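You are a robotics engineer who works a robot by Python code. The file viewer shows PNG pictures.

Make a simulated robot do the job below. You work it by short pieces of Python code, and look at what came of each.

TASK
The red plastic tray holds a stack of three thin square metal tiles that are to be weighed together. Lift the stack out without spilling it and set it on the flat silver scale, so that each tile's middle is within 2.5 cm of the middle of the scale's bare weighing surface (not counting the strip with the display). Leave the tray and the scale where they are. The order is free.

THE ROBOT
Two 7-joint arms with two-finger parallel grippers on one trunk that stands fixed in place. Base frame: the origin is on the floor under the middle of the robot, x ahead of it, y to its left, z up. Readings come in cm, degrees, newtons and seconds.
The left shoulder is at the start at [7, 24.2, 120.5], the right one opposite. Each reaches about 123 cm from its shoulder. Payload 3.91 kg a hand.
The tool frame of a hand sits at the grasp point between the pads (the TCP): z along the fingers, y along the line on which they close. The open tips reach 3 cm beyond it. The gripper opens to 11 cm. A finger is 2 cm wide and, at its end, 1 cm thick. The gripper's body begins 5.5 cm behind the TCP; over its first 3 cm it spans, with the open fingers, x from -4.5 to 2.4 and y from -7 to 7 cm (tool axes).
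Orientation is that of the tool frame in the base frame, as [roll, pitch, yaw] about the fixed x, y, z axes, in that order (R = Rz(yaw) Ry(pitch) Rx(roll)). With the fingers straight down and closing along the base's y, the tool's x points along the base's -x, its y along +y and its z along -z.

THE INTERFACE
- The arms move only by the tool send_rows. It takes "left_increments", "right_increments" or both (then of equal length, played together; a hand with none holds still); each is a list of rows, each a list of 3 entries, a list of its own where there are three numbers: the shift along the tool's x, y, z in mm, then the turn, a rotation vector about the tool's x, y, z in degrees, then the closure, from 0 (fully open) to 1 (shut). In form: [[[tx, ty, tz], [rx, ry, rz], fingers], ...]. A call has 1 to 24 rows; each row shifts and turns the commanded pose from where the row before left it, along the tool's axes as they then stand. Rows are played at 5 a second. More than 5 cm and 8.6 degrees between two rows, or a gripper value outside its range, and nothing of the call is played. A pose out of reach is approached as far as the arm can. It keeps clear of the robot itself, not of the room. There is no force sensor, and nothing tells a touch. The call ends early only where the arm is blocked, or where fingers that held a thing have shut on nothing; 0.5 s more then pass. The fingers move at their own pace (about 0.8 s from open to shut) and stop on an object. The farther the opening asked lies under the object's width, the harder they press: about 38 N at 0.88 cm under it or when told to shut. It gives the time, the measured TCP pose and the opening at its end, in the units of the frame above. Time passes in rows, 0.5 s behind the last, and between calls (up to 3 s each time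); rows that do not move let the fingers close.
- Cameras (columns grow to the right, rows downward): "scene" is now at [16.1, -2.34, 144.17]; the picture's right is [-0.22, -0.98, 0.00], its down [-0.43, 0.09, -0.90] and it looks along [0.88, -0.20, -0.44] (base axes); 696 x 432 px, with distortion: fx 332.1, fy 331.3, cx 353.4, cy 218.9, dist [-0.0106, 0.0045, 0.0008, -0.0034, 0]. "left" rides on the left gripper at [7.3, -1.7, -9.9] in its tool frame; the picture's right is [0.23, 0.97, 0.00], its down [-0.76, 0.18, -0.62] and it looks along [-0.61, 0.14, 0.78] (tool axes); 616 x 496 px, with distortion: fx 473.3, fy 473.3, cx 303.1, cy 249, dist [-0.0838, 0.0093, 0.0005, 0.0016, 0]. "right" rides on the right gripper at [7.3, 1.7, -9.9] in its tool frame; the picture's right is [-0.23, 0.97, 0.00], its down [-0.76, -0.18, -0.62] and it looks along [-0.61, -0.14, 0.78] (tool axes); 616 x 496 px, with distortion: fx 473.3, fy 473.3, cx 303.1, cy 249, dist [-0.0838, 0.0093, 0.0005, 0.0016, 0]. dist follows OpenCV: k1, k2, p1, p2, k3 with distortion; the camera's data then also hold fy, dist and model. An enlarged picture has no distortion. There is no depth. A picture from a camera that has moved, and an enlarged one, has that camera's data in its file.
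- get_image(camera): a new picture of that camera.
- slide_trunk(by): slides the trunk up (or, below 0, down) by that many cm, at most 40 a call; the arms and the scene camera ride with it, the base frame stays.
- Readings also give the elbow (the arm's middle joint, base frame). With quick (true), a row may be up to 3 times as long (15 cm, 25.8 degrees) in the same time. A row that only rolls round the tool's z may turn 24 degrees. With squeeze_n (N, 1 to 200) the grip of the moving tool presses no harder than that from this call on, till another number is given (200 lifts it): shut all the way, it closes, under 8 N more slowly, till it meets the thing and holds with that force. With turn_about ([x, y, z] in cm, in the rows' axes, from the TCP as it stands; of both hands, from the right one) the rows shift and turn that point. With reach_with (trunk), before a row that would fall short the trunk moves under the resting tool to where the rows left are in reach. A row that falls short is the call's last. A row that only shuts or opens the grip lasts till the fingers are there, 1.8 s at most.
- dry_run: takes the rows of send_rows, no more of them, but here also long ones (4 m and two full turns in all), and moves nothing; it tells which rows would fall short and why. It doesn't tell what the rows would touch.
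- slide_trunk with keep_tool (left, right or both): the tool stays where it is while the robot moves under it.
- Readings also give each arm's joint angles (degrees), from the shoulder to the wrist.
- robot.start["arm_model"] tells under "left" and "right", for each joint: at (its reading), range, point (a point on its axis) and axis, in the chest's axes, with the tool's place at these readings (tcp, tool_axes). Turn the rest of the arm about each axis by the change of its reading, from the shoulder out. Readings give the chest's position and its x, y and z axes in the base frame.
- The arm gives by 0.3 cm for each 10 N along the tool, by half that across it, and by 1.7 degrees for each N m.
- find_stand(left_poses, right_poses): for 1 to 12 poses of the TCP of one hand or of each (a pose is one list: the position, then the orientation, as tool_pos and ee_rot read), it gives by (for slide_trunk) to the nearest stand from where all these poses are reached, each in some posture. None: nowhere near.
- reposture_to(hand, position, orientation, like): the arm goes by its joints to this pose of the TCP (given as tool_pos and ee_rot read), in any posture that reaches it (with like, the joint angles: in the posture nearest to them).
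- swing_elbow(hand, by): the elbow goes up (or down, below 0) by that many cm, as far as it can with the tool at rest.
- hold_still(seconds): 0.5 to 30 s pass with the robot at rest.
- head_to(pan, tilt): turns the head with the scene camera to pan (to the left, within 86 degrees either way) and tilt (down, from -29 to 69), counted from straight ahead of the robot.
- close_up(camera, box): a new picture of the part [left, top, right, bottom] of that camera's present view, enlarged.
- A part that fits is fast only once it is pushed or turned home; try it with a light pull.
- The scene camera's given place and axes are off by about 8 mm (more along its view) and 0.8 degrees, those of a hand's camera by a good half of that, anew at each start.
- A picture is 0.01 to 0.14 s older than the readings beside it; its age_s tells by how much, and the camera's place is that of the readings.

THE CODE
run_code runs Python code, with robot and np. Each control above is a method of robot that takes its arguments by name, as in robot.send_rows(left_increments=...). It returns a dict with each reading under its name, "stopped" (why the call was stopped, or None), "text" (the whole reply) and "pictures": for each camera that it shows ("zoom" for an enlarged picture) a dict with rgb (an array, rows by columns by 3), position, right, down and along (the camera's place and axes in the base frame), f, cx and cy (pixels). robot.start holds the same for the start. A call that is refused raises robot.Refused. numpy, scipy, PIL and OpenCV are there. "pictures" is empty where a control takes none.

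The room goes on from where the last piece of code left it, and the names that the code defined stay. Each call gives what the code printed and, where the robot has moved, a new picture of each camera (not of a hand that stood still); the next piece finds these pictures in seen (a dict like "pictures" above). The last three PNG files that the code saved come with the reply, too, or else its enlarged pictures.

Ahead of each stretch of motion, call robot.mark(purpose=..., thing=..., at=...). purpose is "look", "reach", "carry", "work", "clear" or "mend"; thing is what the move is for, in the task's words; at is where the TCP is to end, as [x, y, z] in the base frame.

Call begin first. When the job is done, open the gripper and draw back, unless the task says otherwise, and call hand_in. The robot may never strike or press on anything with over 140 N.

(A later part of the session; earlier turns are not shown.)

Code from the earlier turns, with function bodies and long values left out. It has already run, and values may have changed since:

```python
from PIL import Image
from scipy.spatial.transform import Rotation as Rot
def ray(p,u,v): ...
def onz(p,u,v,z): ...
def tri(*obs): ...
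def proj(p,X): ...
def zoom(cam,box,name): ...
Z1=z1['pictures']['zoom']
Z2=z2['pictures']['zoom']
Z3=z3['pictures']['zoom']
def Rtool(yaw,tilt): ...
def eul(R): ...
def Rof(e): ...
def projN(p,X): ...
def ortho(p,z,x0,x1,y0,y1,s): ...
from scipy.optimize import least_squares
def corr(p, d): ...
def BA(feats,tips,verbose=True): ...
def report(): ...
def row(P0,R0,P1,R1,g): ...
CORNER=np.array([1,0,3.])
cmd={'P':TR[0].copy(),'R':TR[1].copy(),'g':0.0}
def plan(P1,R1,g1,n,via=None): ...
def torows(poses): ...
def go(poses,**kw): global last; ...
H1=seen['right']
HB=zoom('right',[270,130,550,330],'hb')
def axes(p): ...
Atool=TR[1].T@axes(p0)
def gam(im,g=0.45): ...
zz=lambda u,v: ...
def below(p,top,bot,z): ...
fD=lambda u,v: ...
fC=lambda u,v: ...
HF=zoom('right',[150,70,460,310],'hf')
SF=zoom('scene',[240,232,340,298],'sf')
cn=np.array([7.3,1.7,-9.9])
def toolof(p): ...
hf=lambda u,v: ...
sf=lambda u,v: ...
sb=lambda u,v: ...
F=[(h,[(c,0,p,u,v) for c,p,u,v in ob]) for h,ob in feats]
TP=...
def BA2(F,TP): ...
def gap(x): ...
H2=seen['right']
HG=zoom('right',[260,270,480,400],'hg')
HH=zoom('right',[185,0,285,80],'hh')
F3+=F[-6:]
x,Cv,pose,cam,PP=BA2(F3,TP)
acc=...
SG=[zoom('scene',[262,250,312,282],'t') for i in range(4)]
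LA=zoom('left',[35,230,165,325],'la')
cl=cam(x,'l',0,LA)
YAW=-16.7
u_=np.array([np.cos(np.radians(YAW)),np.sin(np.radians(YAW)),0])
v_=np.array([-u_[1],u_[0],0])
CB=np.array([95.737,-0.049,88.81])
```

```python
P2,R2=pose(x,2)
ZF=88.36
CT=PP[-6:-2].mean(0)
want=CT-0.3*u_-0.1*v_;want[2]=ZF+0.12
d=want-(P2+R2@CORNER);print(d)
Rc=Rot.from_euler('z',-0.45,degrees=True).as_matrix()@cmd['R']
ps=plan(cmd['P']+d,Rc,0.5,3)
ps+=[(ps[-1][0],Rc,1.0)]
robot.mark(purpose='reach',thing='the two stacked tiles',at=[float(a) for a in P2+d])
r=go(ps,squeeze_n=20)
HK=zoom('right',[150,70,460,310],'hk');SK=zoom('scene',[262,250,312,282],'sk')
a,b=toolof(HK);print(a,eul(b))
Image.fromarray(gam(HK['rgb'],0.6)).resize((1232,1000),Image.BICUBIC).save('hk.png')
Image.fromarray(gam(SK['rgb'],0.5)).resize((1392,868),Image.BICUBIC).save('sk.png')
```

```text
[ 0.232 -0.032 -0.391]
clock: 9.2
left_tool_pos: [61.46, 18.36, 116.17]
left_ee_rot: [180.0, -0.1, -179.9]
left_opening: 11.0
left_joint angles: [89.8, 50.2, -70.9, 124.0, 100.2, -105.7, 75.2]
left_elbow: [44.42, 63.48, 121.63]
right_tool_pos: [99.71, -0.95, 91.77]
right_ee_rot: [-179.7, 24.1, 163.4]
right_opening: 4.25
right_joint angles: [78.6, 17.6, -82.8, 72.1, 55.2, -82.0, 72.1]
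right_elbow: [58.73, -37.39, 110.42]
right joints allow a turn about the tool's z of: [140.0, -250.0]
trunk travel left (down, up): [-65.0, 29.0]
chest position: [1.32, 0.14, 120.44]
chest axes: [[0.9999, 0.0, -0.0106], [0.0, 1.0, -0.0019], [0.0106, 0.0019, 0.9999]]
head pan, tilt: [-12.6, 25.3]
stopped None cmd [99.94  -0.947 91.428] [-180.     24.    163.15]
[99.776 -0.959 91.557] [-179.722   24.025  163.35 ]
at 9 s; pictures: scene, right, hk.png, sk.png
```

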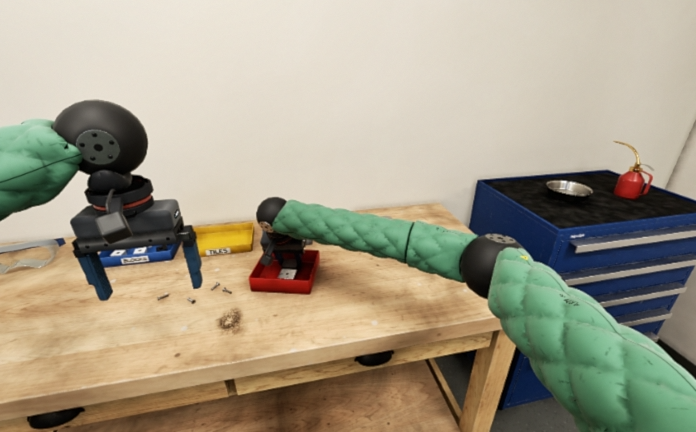

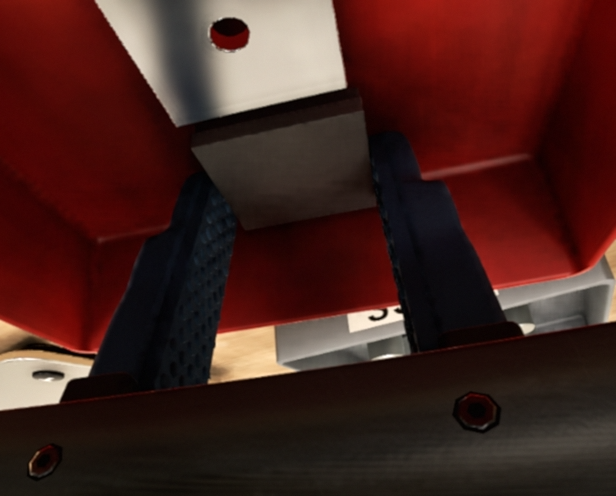

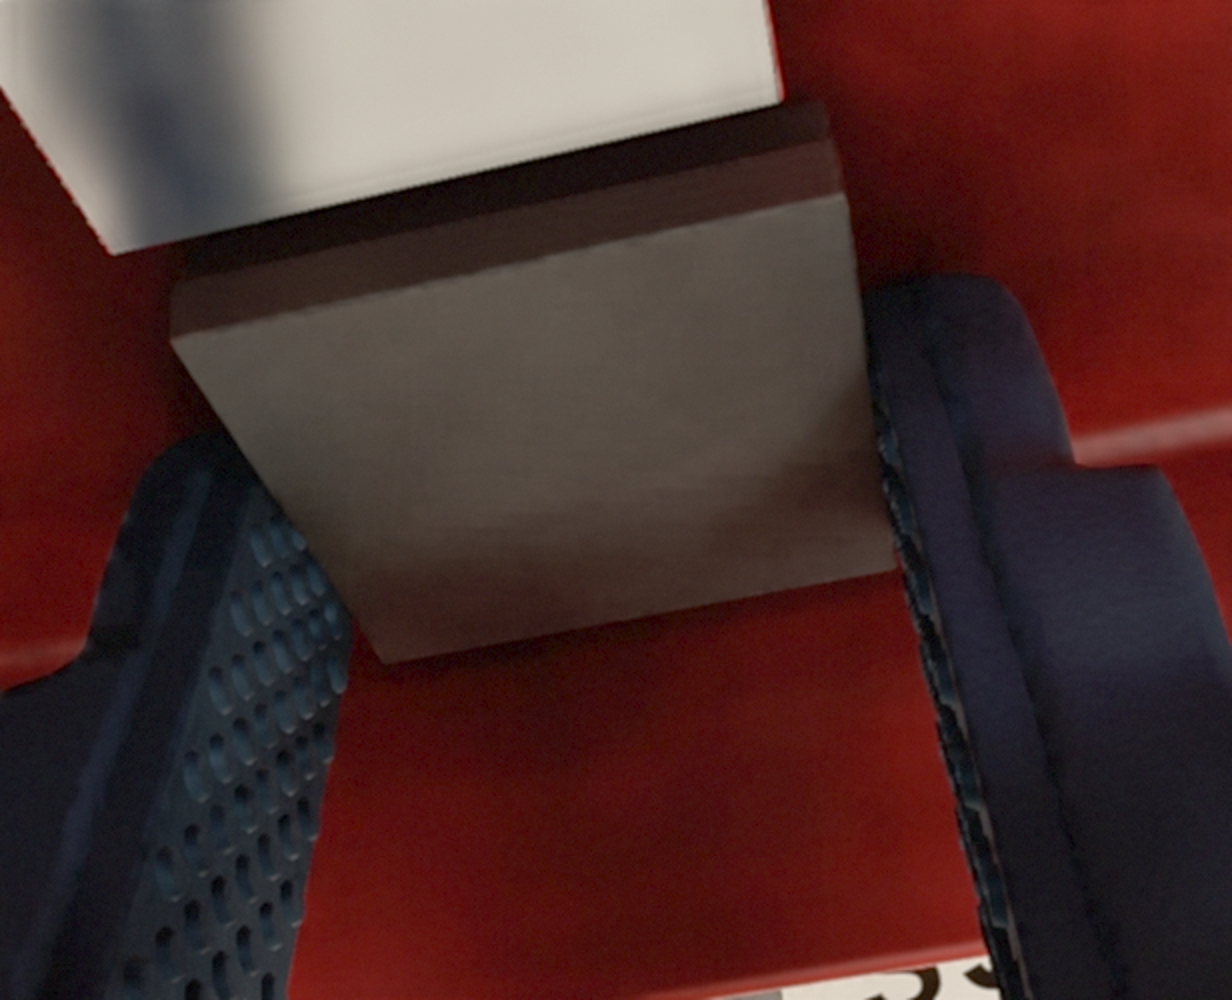

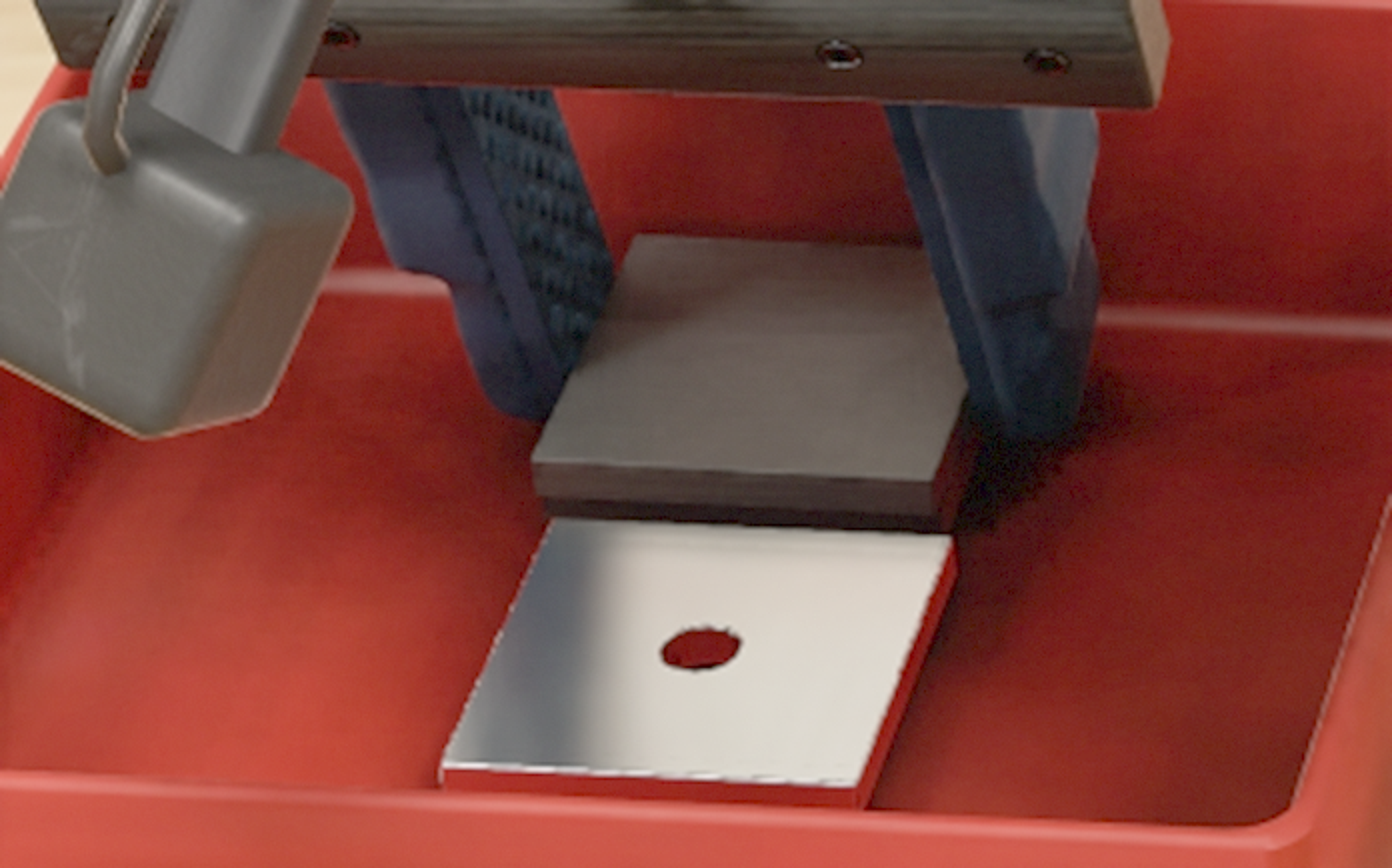

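```python
DR=x[12:18];DS=x[:6]
def handcam(p,P,R):
    q=dict(p);q['position']=P+R@cn;q['right'],q['down'],q['along']=(R@Atool).T
    return corr(q,DR)
def locate(p0,obs):
    P,R=toolof(p0)
    def ps_(d): return P+d[:3],Rot.from_rotvec(np.radians(d[3:])).as_matrix()@R
    def res(d):
        return np.concatenate([d/np.array([.1]*3+[.15]*3)]+[(projN(handcam(p,*ps_(d)),X)-uv)/sg for p,X,uv,sg in obs])
    s=least_squares(res,np.zeros(6));print('fit',2*s.cost,s.x);return ps_(s.x)
H3=seen['right']
P3,R3=locate(HK,[(HK,PP[-2],hf(782,100),.7),(HK,PP[-1],hf(113,255),.7),(H3,PP[-7],(229.5,34.5),.7),(H3,PP[-12],(350,332),.7),(H3,PP[-9],(527,157),2),(H3,PP[-8],(97,239),2)])
print(P3,eul(R3),'corner',P3+R3@CORNER)
ck=handcam(HK,P3,R3)
Q=np.array([onz(ck,*hf(*a),89.268) for a in [(896,568),(386,665),(171,343),(846,194)]]);print(Q,Q.mean(0),[np.linalg.norm(Q[i]-Q[(i+1)%4]) for i in range(4)],[np.degrees(np.arctan2(*(Q[(i+1)%4]-Q[i])[[1,0]])) for i in range(4)])
d=np.array([95.73,-0.055,0])-0.08*u_-Q.mean(0);d[2]=0.47;print(d)
Pgrasp_cmd=cmd['P'].copy()
ps=plan(cmd['P']+d,cmd['R'],1.0,11,via=[cmd['P']+[0,0,2.2],cmd['P']+d+[0,0,1.8]])
robot.mark(purpose='carry',thing='the two stacked tiles onto the third tile',at=[float(a) for a in P3+d])
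r=go(ps)
HL=zoom('right',[150,50,460,290],'hl');SL=zoom('scene',[262,254,312,286],'sl')
a,b=toolof(HL);print(a,eul(b))
Image.fromarray(gam(HL['rgb'],0.6)).resize((1232,1000),Image.BICUBIC).save('hl.png')
Image.fromarray(gam(SL['rgb'],0.5)).resize((1392,868),Image.BICUBIC).save('sl.png')
```

```text
fit 7.717345067784604 [-0.1   -0.005  0.09  -0.007 -0.013  0.025]
[99.675 -0.964 91.647] [-179.718   24.04   163.376] corner [99.967 -1.066 88.5  ]
[[102.952   0.259  89.268]
 [101.707  -3.839  89.268]
 [ 97.599  -2.612  89.268]
 [ 98.848   1.513  89.268]] [100.276  -1.17   89.268] [np.float64(4.283690603200478), np.float64(4.286997426874247), np.float64(4.310260602097007), np.float64(4.2918961101432735)] [np.float64(-106.90567988231078), np.float64(163.3692513181311), np.float64(73.16003812436671), np.float64(-16.9857287990559)]
[-4.623  1.138  0.47 ]
clock: 11.5
left_tool_pos: [61.48, 18.37, 116.17]
left_ee_rot: [180.0, -0.1, -179.9]
left_opening: 11.0
left_joint angles: [89.8, 50.2, -70.9, 123.9, 100.2, -105.7, 75.2]
left_elbow: [44.42, 63.48, 121.63]
right_tool_pos: [95.11, 0.23, 92.23]
right_ee_rot: [-179.7, 24.1, 163.4]
right_opening: 4.25
right_joint angles: [78.3, 19.7, -83.1, 80.2, 54.7, -85.1, 77.2]
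right_elbow: [58.17, -39.05, 110.49]
right joints allow a turn about the tool's z of: [140.0, -250.0]
trunk travel left (down, up): [-65.0, 29.0]
chest position: [1.33, 0.14, 120.43]
chest axes: [[0.9999, 0.0, -0.0106], [0.0, 1.0, -0.0019], [0.0106, 0.0019, 0.9999]]
head pan, tilt: [-12.6, 25.3]
stopped None cmd [95.317  0.19  91.898] [-180.     24.    163.15]
[94.971  0.186 91.98 ] [-179.74    24.097  163.319]
at 12 s; pictures: scene, right, hl.png, sl.png
```

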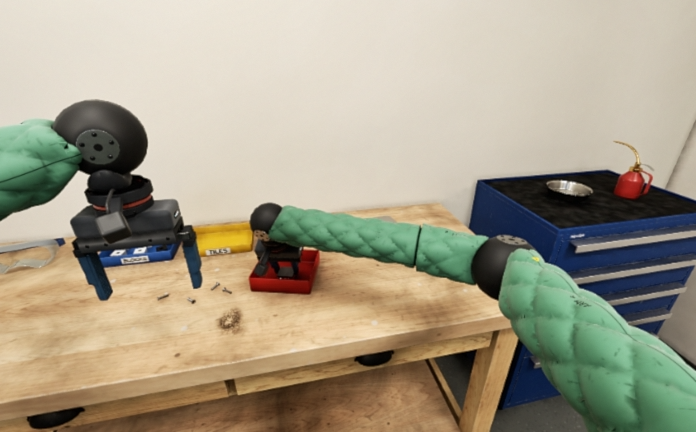

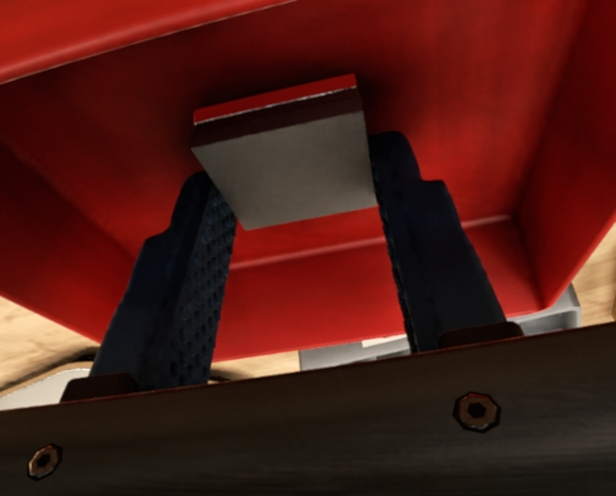

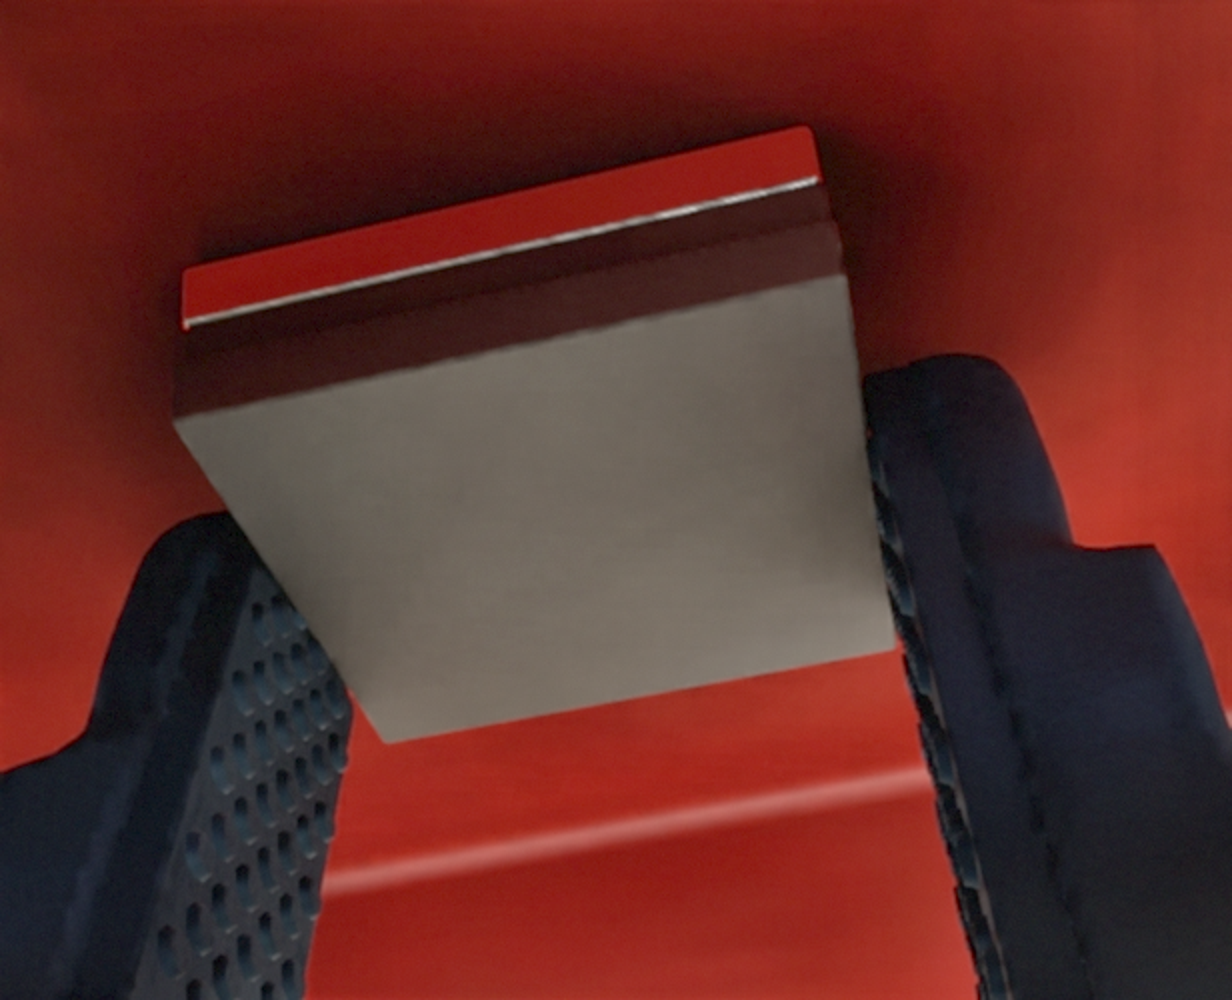

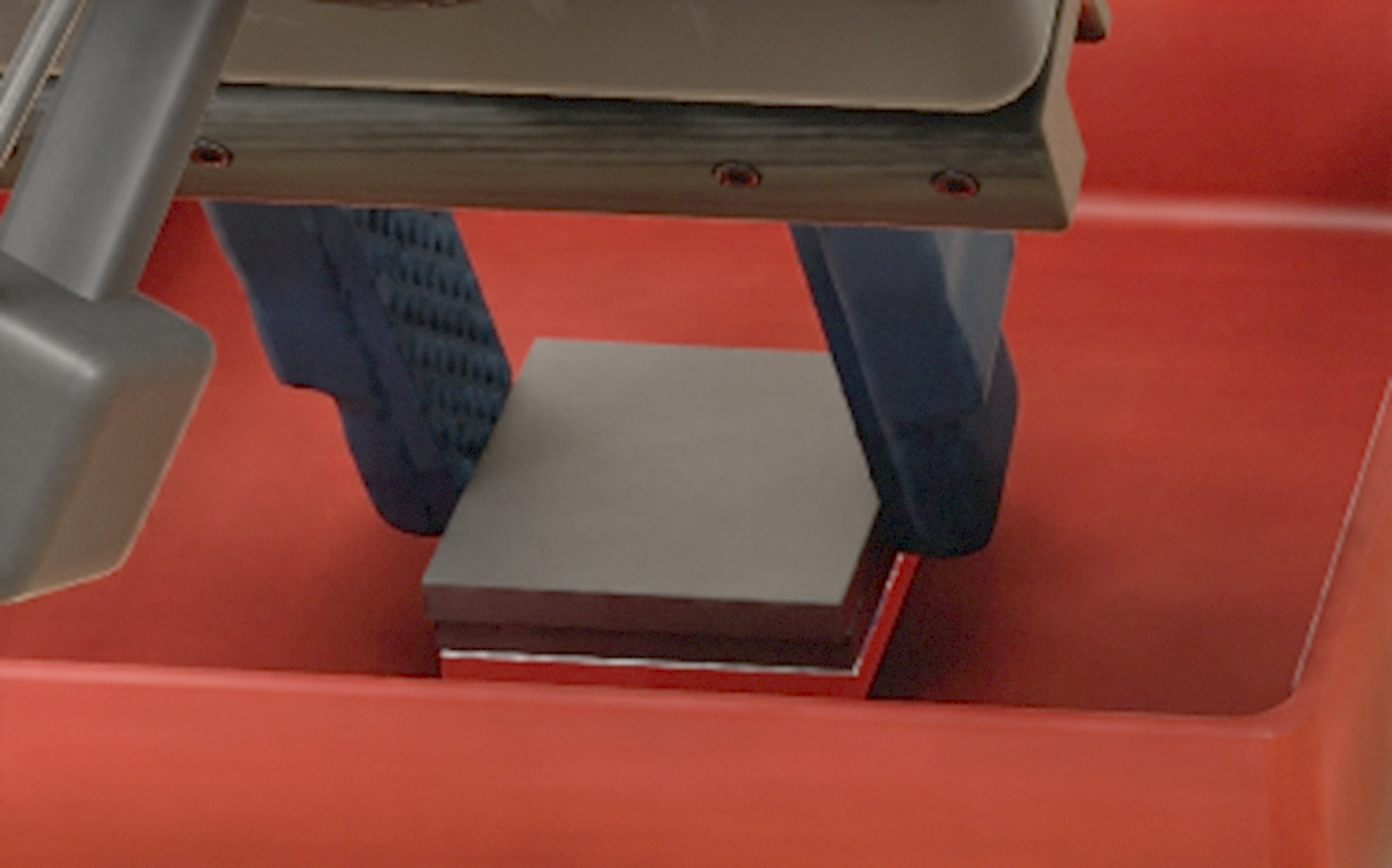

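```python
P0=cmd['P'].copy();R0=cmd['R']
gopen=1-5.1/11
dd=np.array([0,0,-0.53])-0.05*u_-0.03*v_
ps=[(P0,R0,gopen),(P0+dd*0.5,R0,gopen),(P0+dd,R0,gopen),(P0+dd,R0,gopen),(P0+dd,R0,1.0)]
robot.mark(purpose='reach',thing='stack of three metal tiles',at=[95.0,0.2,91.6])
r=go(ps,squeeze_n=25)
HM=zoom('right',[150,50,460,290],'hm');SM=zoom('scene',[262,254,312,286],'sm')
a,b=toolof(HM);print(a,eul(b))
Image.fromarray(gam(HM['rgb'],0.6)).resize((1232,1000),Image.BICUBIC).save('hm.png')
Image.fromarray(gam(SM['rgb'],0.5)).resize((1392,868),Image.BICUBIC).save('sm.png')
Image.fromarray(Z2['rgb'][70:330,100:620]).resize((1560,780),Image.BICUBIC).save('z2b.png')
```

```text
clock: 13.5
left_tool_pos: [61.47, 18.37, 116.17]
left_ee_rot: [180.0, -0.1, -179.9]
left_opening: 11.0
left_joint angles: [89.8, 50.2, -70.9, 123.9, 100.2, -105.7, 75.1]
left_elbow: [44.42, 63.48, 121.63]
right_tool_pos: [95.09, 0.11, 91.5]
right_ee_rot: [-179.7, 24.1, 163.4]
right_opening: 4.29
right_joint angles: [77.9, 19.6, -83.1, 79.9, 54.4, -84.9, 77.1]
right_elbow: [58.32, -38.93, 110.11]
right joints allow a turn about the tool's z of: [140.0, -250.0]
trunk travel left (down, up): [-65.0, 29.0]
chest position: [1.31, 0.14, 120.43]
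chest axes: [[0.9999, -0.0001, -0.0104], [0.0001, 1.0, -0.0019], [0.0104, 0.0019, 0.9999]]
head pan, tilt: [-12.6, 25.3]
stopped None cmd [95.26   0.176 91.368] [-180.     24.    163.15]
[95.14   0.155 91.471] [-179.603   24.029  163.488]
at 14 s; pictures: scene, right, hm.png, sm.png, z2b.png
```

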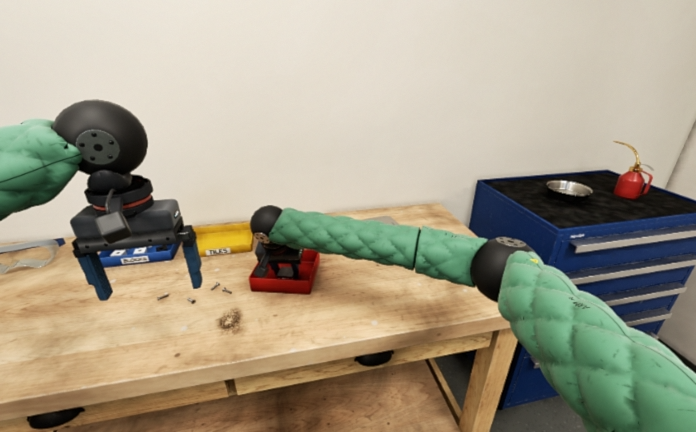

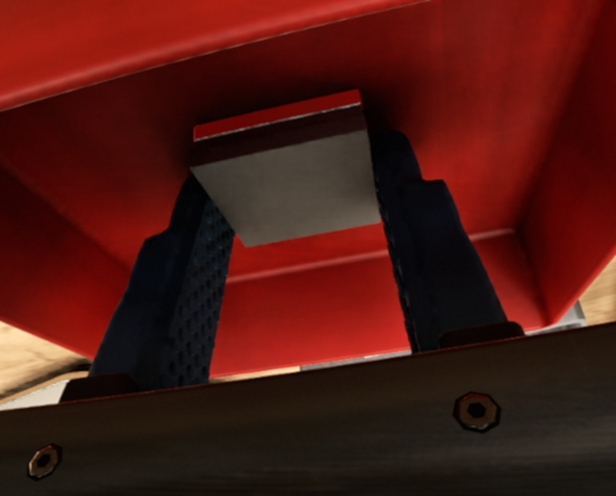

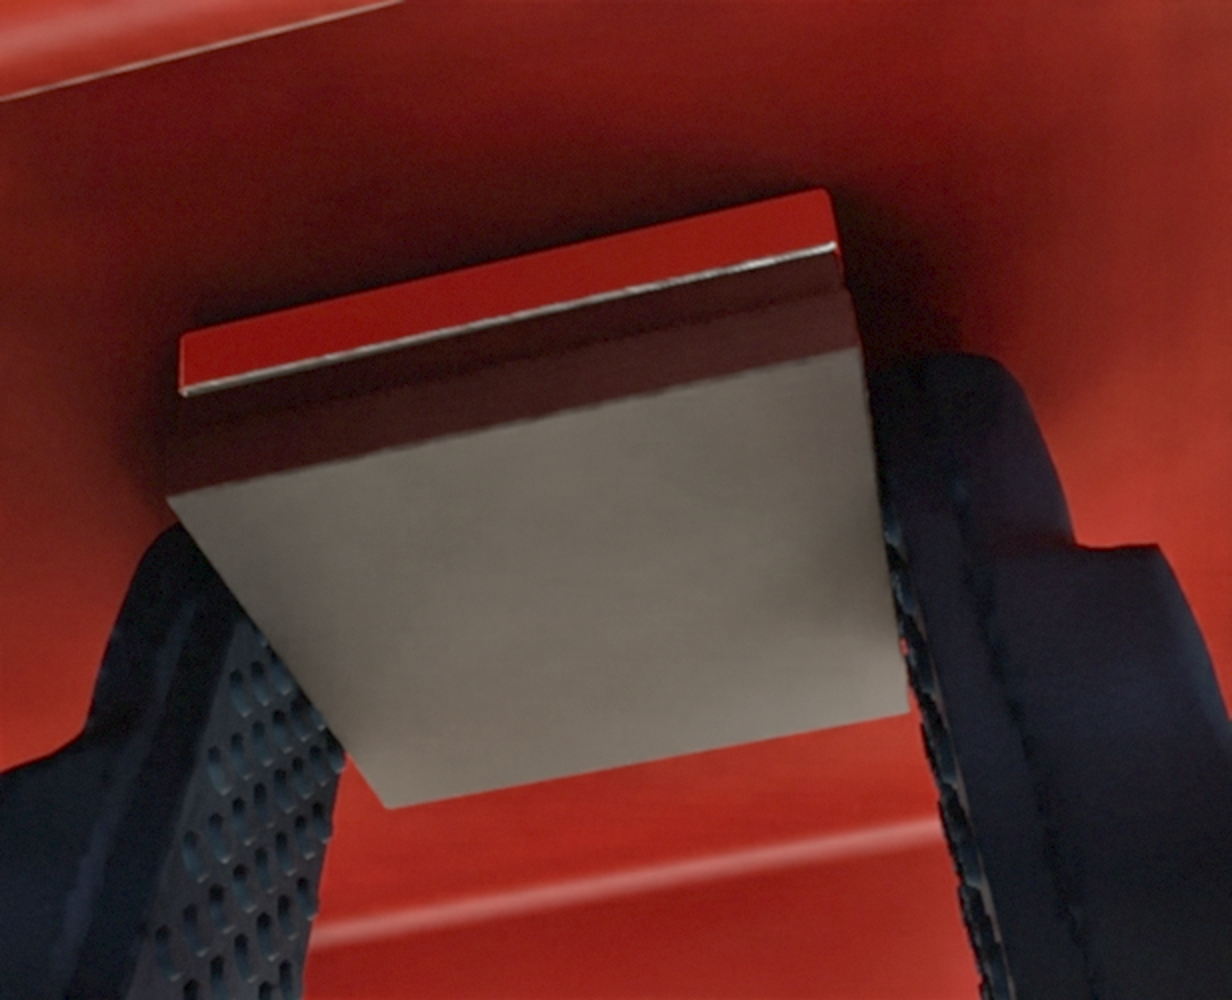

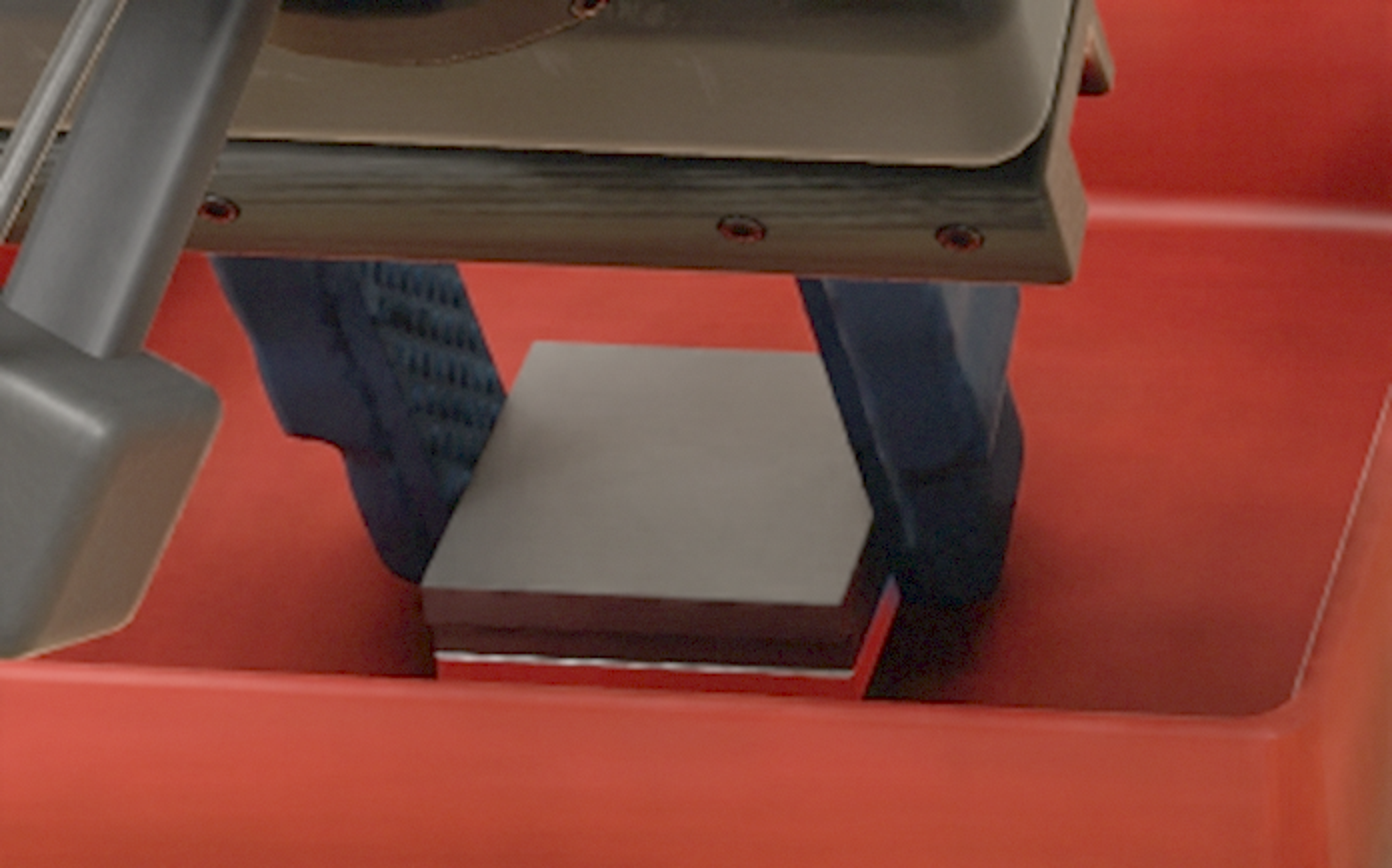

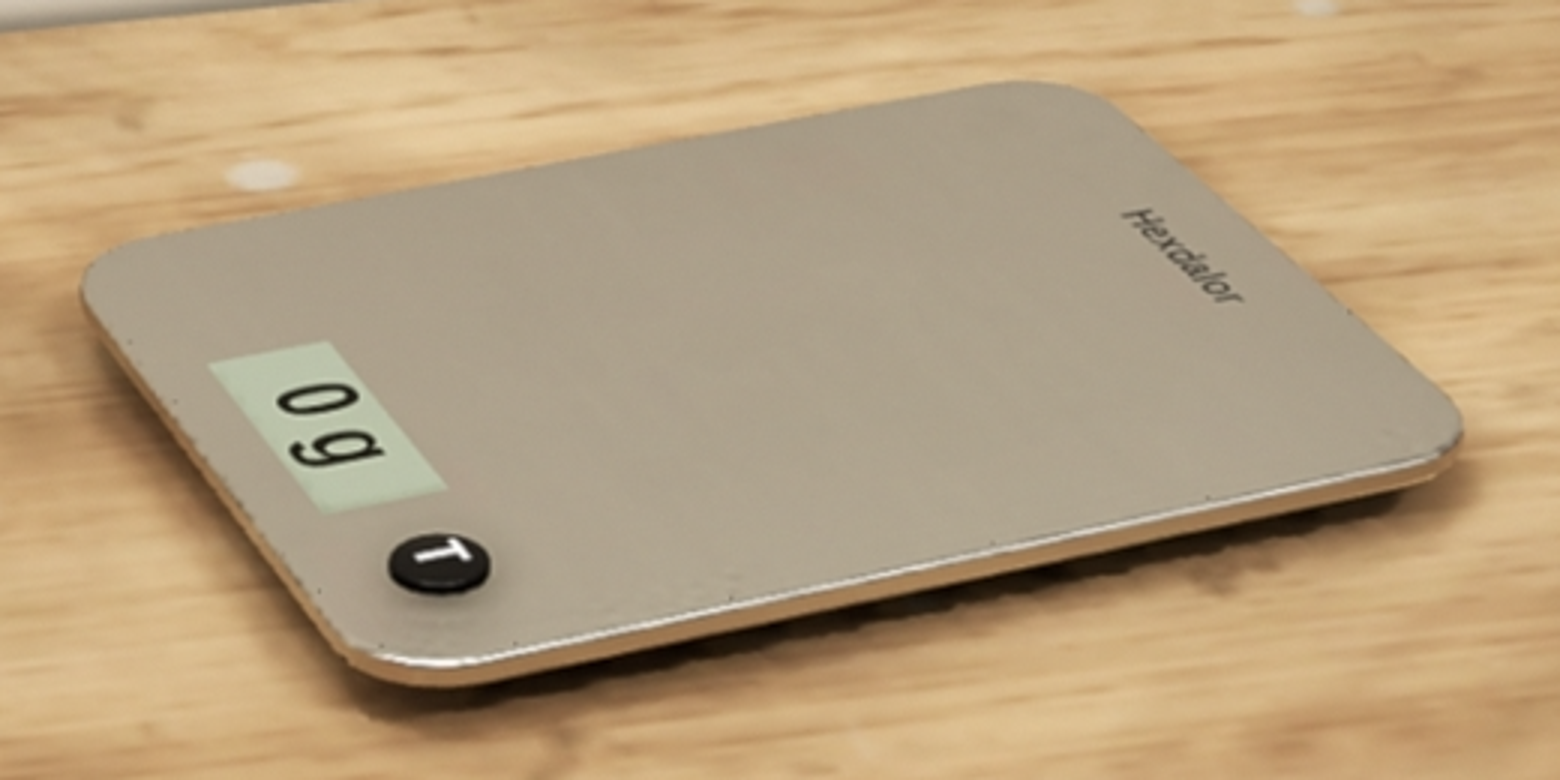

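```python
z2=lambda u,v:(100+(u+.5)/3-.5,70+(v+.5)/3-.5)
cs=cam(x,'s',0,Z2)
print('button',tri((cs,*z2(440,562)),(handcam(H3,P3,R3),47.5,375)))
print('display corner',tri((cs,*z2(206,363)),(cam(x,'r',1,H1),*hf(386,617))))
Pg3=cmd['P'].copy();Rg3=cmd['R'].copy()
robot.mark(purpose='carry',thing='stack of three metal tiles',at=[114.7,-31.9,92.9])
r=go(plan(cmd['P']+[0,0,3.0],cmd['R'],1.0,5))
HN=zoom('right',[150,50,460,290],'hn');SN=zoom('scene',[262,246,312,278],'sn')
Image.fromarray(gam(HN['rgb'],0.6)).resize((1232,1000),Image.BICUBIC).save('hn.png')
Image.fromarray(gam(SN['rgb'],0.5)).resize((1392,868),Image.BICUBIC).save('sn.png')
```

```text
button (array([107.36 , -21.947,  89.816]), [0.03763321420344832, 0.03763321420342673])
display corner (array([115.798, -19.399,  89.601]), [0.024680785201316457, 0.024680785201309976])
clock: 14.9
left_tool_pos: [61.49, 18.37, 116.17]
left_ee_rot: [180.0, -0.1, -179.9]
left_opening: 11.0
left_joint angles: [89.9, 50.2, -70.9, 123.9, 100.3, -105.7, 75.2]
left_elbow: [44.22, 63.34, 121.34]
right_tool_pos: [95.16, 0.17, 94.54]
right_ee_rot: [-179.8, 24.1, 163.4]
right_opening: 4.3
right_joint angles: [79.7, 19.9, -82.6, 80.7, 56.0, -86.4, 77.0]
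right_elbow: [58.41, -39.09, 111.67]
right joints allow a turn about the tool's z of: [140.0, -250.0]
trunk travel left (down, up): [-65.0, 29.0]
chest position: [1.34, 0.29, 120.37]
chest axes: [[0.9999, 0.0, -0.0107], [0.0, 1.0, -0.0019], [0.0107, 0.0019, 0.9999]]
head pan, tilt: [-12.6, 25.3]
stopped None cmd [95.26   0.176 94.368] [-180.     24.    163.15]
at 15 s; pictures: scene, right, hn.png, sn.png
```

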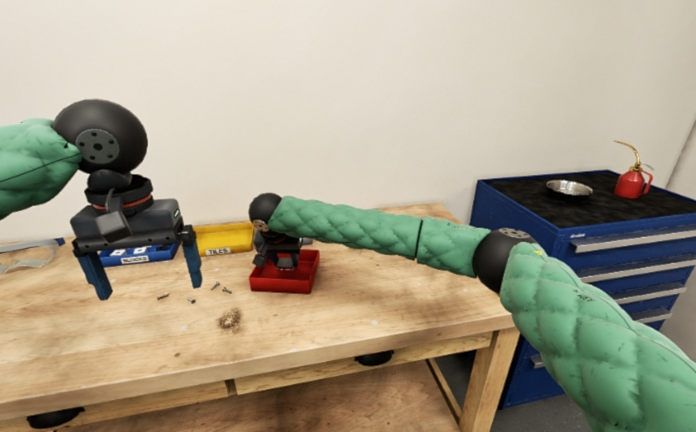

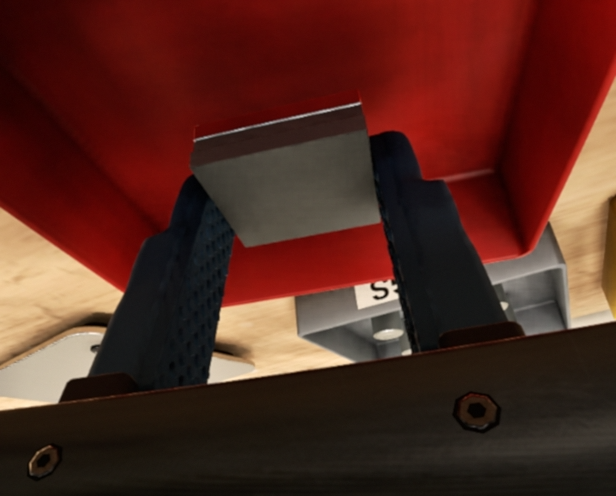

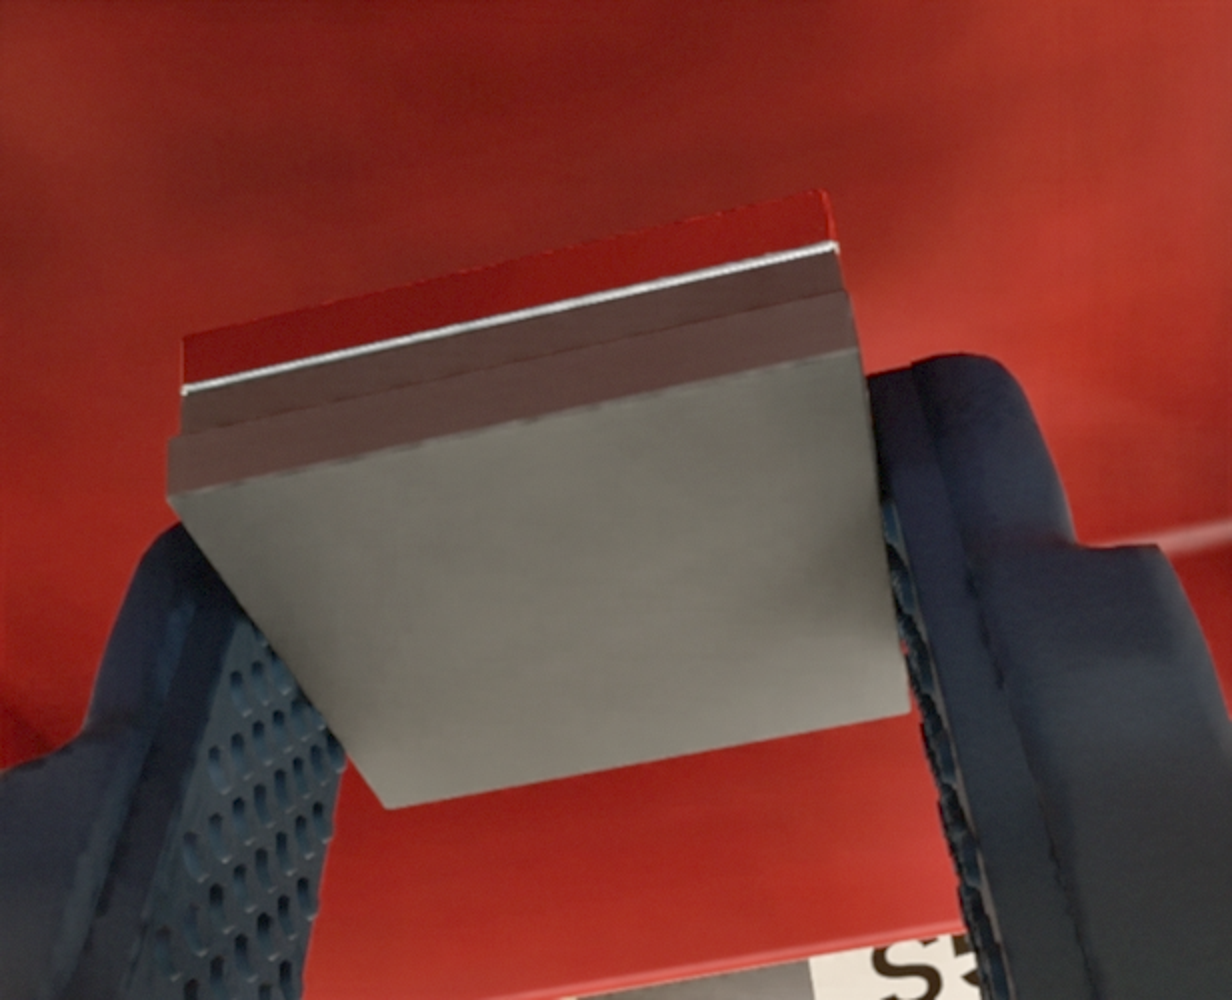

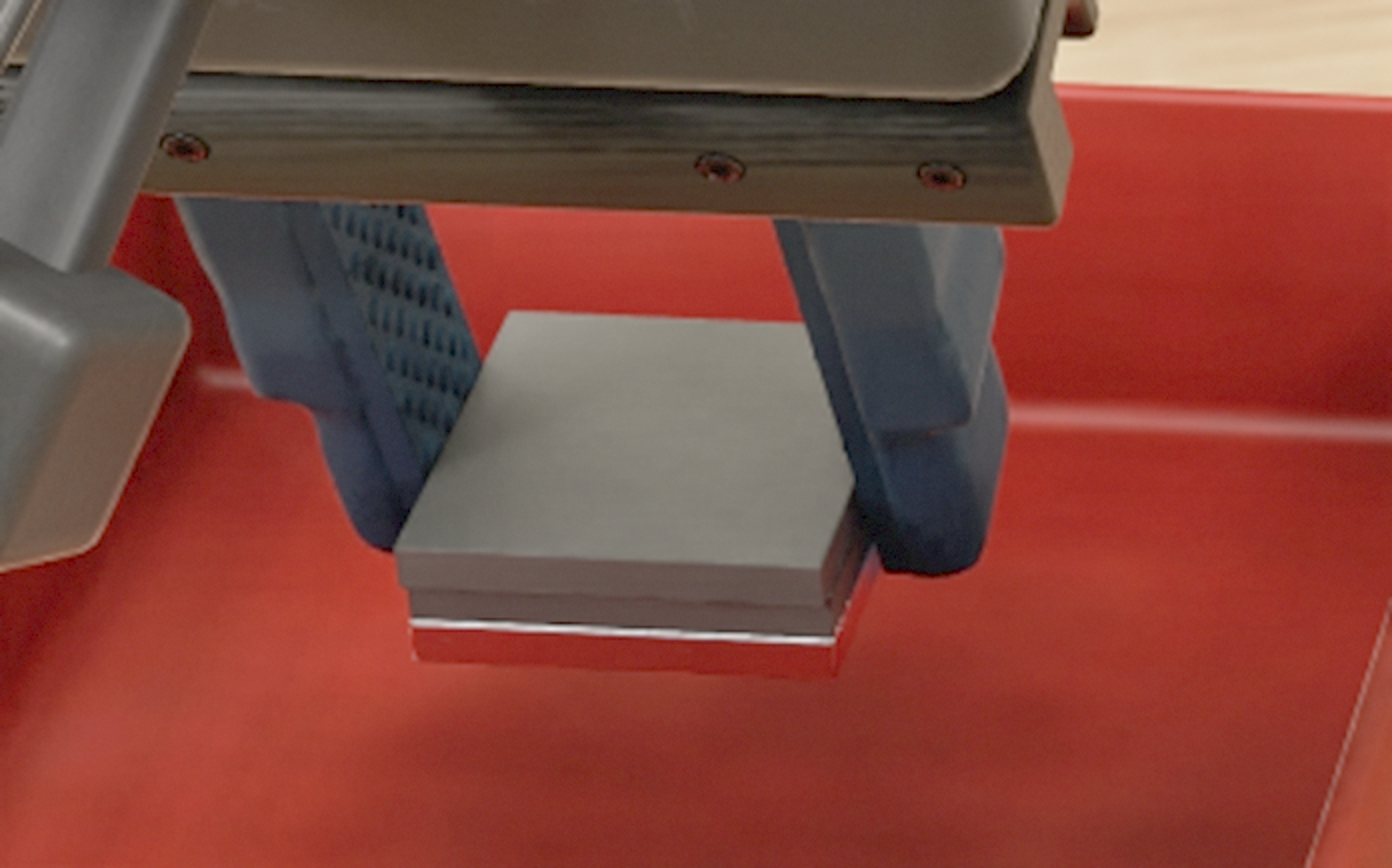

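```python
def scale_geo(z):
    E=[[(95,302),(340,628)],[(480,658),(1400,465)],[(1120,108),(1445,398)],[(150,236),(980,86)]]
    L=[np.cross(*[np.append(onz(cs,*z2(*a),z)[:2],1) for a in e]) for e in E]
    C=[np.cross(L[i],L[(i+1)%4]) for i in range(4)];C=np.array([[c[0]/c[2],c[1]/c[2],z] for c in C])
    SC=C.mean(0);eL=C[1]+C[2]-C[0]-C[3];eL/=np.linalg.norm(eL);eW=np.cross([0,0,1],eL)
    print(C,SC,[np.linalg.norm(C[i]-C[(i+1)%4]) for i in range(4)])
    print('display',[round((onz(cs,*z2(*a),z)-SC)@eL,2) for a in [(206,363),(328,342),(447,488),(325,514)]])
    return SC,eL,eW
ZS=89.6
SC,eL,eW=scale_geo(ZS);M=SC+2.15*eL;print('middle',M)
stack0=np.array([95.73,-0.02,ZF])
Pplace=Pg3+(M-stack0)
Pe=Pplace+[0,0,1.2]
ps=plan(Pe,cmd['R'],1.0,22,via=[cmd['P']+[0,0,9],Pe+[-3,3,6]])
for P,R,g in ps[:11]:
    q=stack0+P-Pg3;print(round((q-stack0)@u_,1),round((q-stack0)@v_,1),round(q[2],1))
dr=robot.dry_run(right_increments=torows(ps+[(Pplace,cmd['R'],1.0)]))['text'];print(dr,Pplace)
if 'every row' in dr:
    robot.mark(purpose='carry',thing='stack of three metal tiles',at=[float(a) for a in Pplace])
    r=go(ps)
    HO=zoom('right',[0,60,460,400],'ho');SO=zoom('scene',[325,200,425,265],'so')
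    a,b=toolof(HO);print(a,eul(b))
    Image.fromarray(gam(HO['rgb'],0.8)).resize((1232,1000),Image.BICUBIC).save('ho.png')
```

```text
[[104.202 -20.164  89.6  ]
 [107.676 -41.581  89.6  ]
 [124.29  -39.003  89.6  ]
 [120.834 -17.462  89.6  ]] [114.25  -29.553  89.6  ] [np.float64(21.697021368002495), np.float64(16.812816526896814), np.float64(21.815940122078377), np.float64(16.850062462734854)]
display [np.float64(-9.76), np.float64(-7.37), np.float64(-7.36), np.float64(-9.71)]
middle [114.593 -31.675  89.6  ]
0.0 -0.0 91.5
0.0 -0.0 91.9
0.1 -0.1 92.5
0.4 -0.4 93.3
1.0 -0.9 94.1
1.9 -1.8 94.9
3.2 -3.1 95.7
4.9 -4.8 96.3
7.1 -6.8 96.7
9.5 -9.2 96.8
12.2 -11.7 96.7
every row is in reach [114.123 -31.479  92.608]
clock: 19.6
left_tool_pos: [61.48, 18.33, 116.17]
left_ee_rot: [180.0, -0.1, -179.9]
left_opening: 11.0
left_joint angles: [89.9, 50.3, -70.9, 124.0, 100.3, -105.7, 75.1]
left_elbow: [44.15, 63.44, 121.49]
right_tool_pos: [113.92, -31.45, 94.09]
right_ee_rot: [-179.8, 24.0, 163.4]
right_opening: 4.3
right_joint angles: [81.2, 24.3, -78.4, 45.4, 63.4, -70.5, 39.7]
right_elbow: [57.42, -43.55, 113.64]
right joints allow a turn about the tool's z of: [140.0, -210.0]
trunk travel left (down, up): [-65.0, 29.0]
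chest position: [1.34, 0.08, 120.38]
chest axes: [[0.9999, 0.0, -0.0113], [0.0, 1.0, -0.0007], [0.0113, 0.0007, 0.9999]]
head pan, tilt: [-12.6, 25.3]
stopped None cmd [114.123 -31.479  93.808] [-180.     24.    163.15]
[113.942 -31.52   93.988] [-179.856   23.938  163.318]
at 20 s; pictures: scene, right, so.png, ho.png
```

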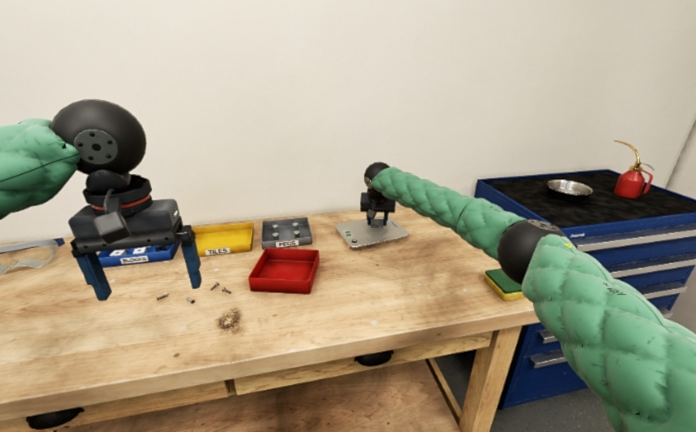

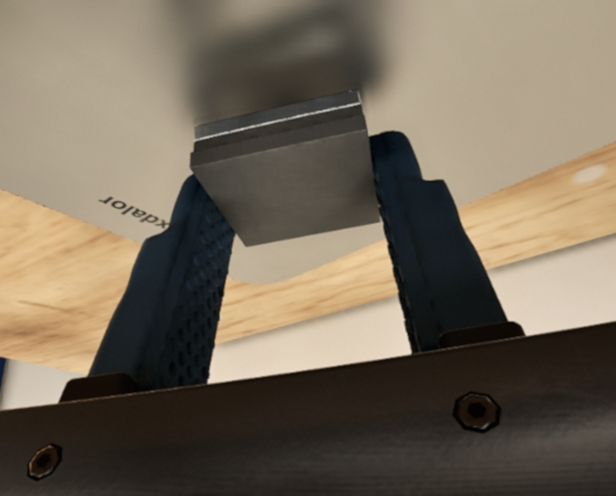

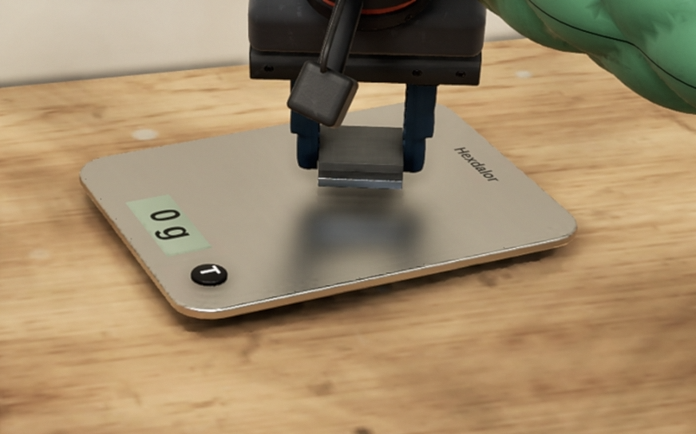

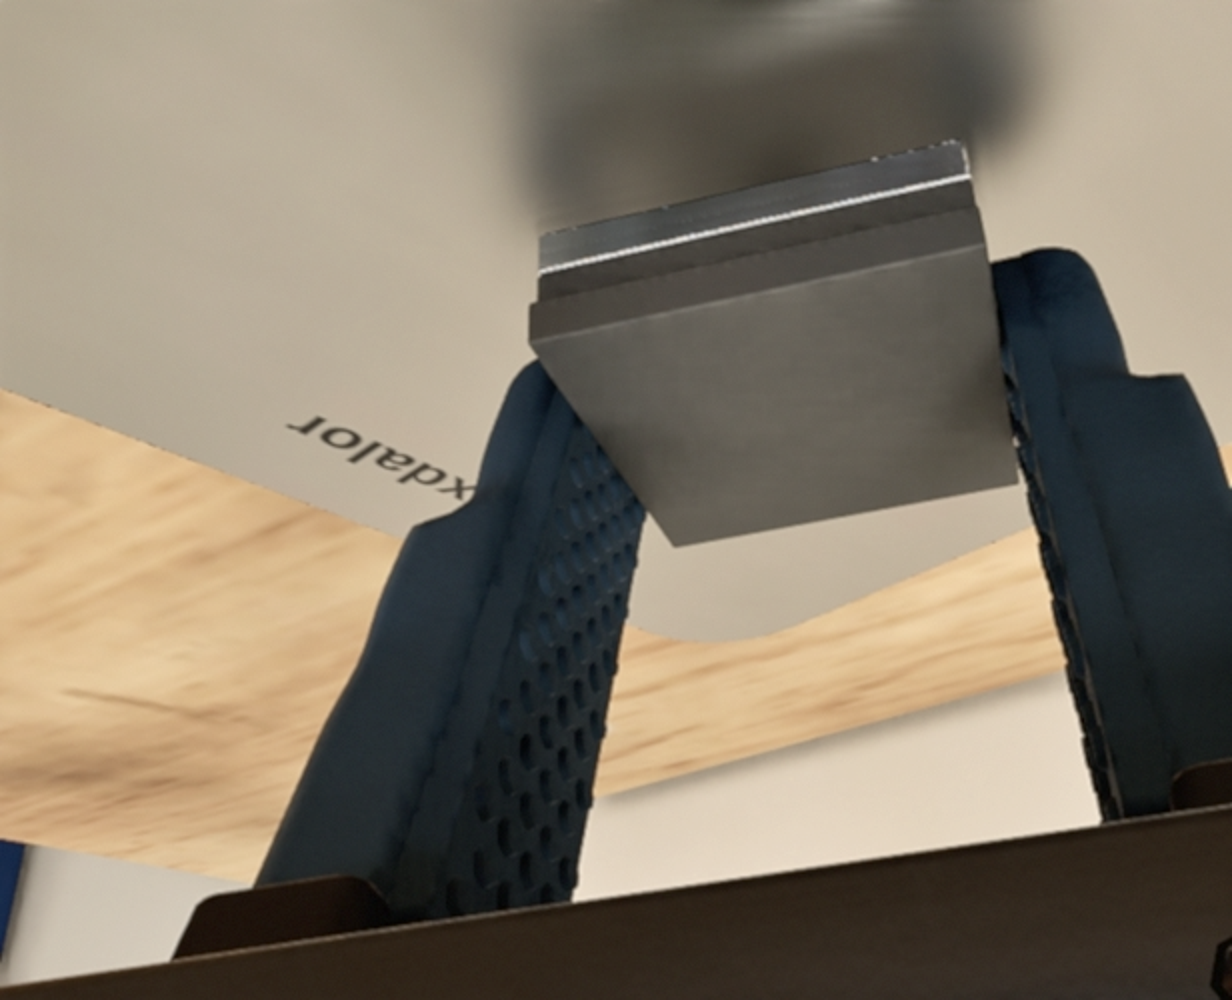

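```python
H5=seen['right']
P5,R5=toolof(HO);P5=(P5+np.array([113.92,-31.45,94.09]))/2
ch=handcam(HO,P5,R5);cf=handcam(H5,P5,R5);co=corr(SO,DS)
print('o',tri((cs,*z2(1221,285)),(ch,*hf(345,443))),tri((co,488,176),(ch,*hf(345,443))))
print('spot',tri((cs,187,128),(cf,591,174)))
for z in (89.3,89.6,89.9):
    SCz,eLz,eWz=scale_geo(z)
    print(z,'right edge',[(onz(ch,*hf(*a),z)-SCz)@eLz for a in [(10,392),(395,538)]],'far edge',[(onz(ch,*hf(*a),z)-SCz)@eWz for a in [(820,617),(1025,529)]],(onz(cf,610,145,z)-SCz)@eWz)
# stack's near lower corners from the scene camera
for z in (90.8,): 
    a=onz(co,318.5,186,z);b=onz(co,402.5,188.5,z);print(a,b,(a+b)/2+2.15*u_,np.linalg.norm(a-b))
print('corner',P5+R5@CORNER)
```

```text
o (array([114.403, -38.67 ,  89.762]), [0.019713696225620685, 0.01971369622562448]) (array([114.317, -38.56 ,  89.793]), [0.0701730207728634, 0.07017302077283144])
spot (array([126.582, -22.558,  87.906]), [0.02524109461962053, 0.02524109461963694])
[[104.683 -20.266  89.3  ]
 [108.176 -41.802  89.3  ]
 [124.881 -39.209  89.3  ]
 [121.407 -17.55   89.3  ]] [114.787 -29.707  89.3  ] [np.float64(21.816810752760112), np.float64(16.90564018751092), np.float64(21.936386057988575), np.float64(16.94309175838348)]
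display [np.float64(-9.82), np.float64(-7.41), np.float64(-7.4), np.float64(-9.77)]
89.3 right edge [np.float64(11.30257622447422), np.float64(11.292796218335802)] far edge [np.float64(8.53823815326448), np.float64(8.475067511617471)] 8.618960335485339
[[104.202 -20.164  89.6  ]
 [107.676 -41.581  89.6  ]
 [124.29  -39.003  89.6  ]
 [120.834 -17.462  89.6  ]] [114.25  -29.553  89.6  ] [np.float64(21.697021368002495), np.float64(16.812816526896814), np.float64(21.815940122078377), np.float64(16.850062462734854)]
display [np.float64(-9.76), np.float64(-7.37), np.float64(-7.36), np.float64(-9.71)]
89.6 right edge [np.float64(11.083977471056334), np.float64(11.074482840041131)] far edge [np.float64(8.52121755013507), np.float64(8.459890192570791)] 8.599584304110591
[[103.722 -20.062  89.9  ]
 [107.176 -41.361  89.9  ]
 [123.698 -38.797  89.9  ]
 [120.262 -17.375  89.9  ]] [113.714 -29.399  89.9  ] [np.float64(21.5772319832448), np.float64(16.719992866282677), np.float64(21.69549418616809), np.float64(16.75703316708619)]
display [np.float64(-9.71), np.float64(-7.33), np.float64(-7.32), np.float64(-9.66)]
89.9 right edge [np.float64(10.865378717638446), np.float64(10.856169461746456)] far edge [np.float64(8.504196947005667), np.float64(8.44471287352412)] 8.580208272735858
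[113.229 -28.994  90.8  ] [112.042 -33.097  90.8  ] [114.695 -31.663  90.8  ] 4.271598421264633
corner [114.22  -31.579  90.891]
at 20 s; pictures: none, as the robot has not moved
```

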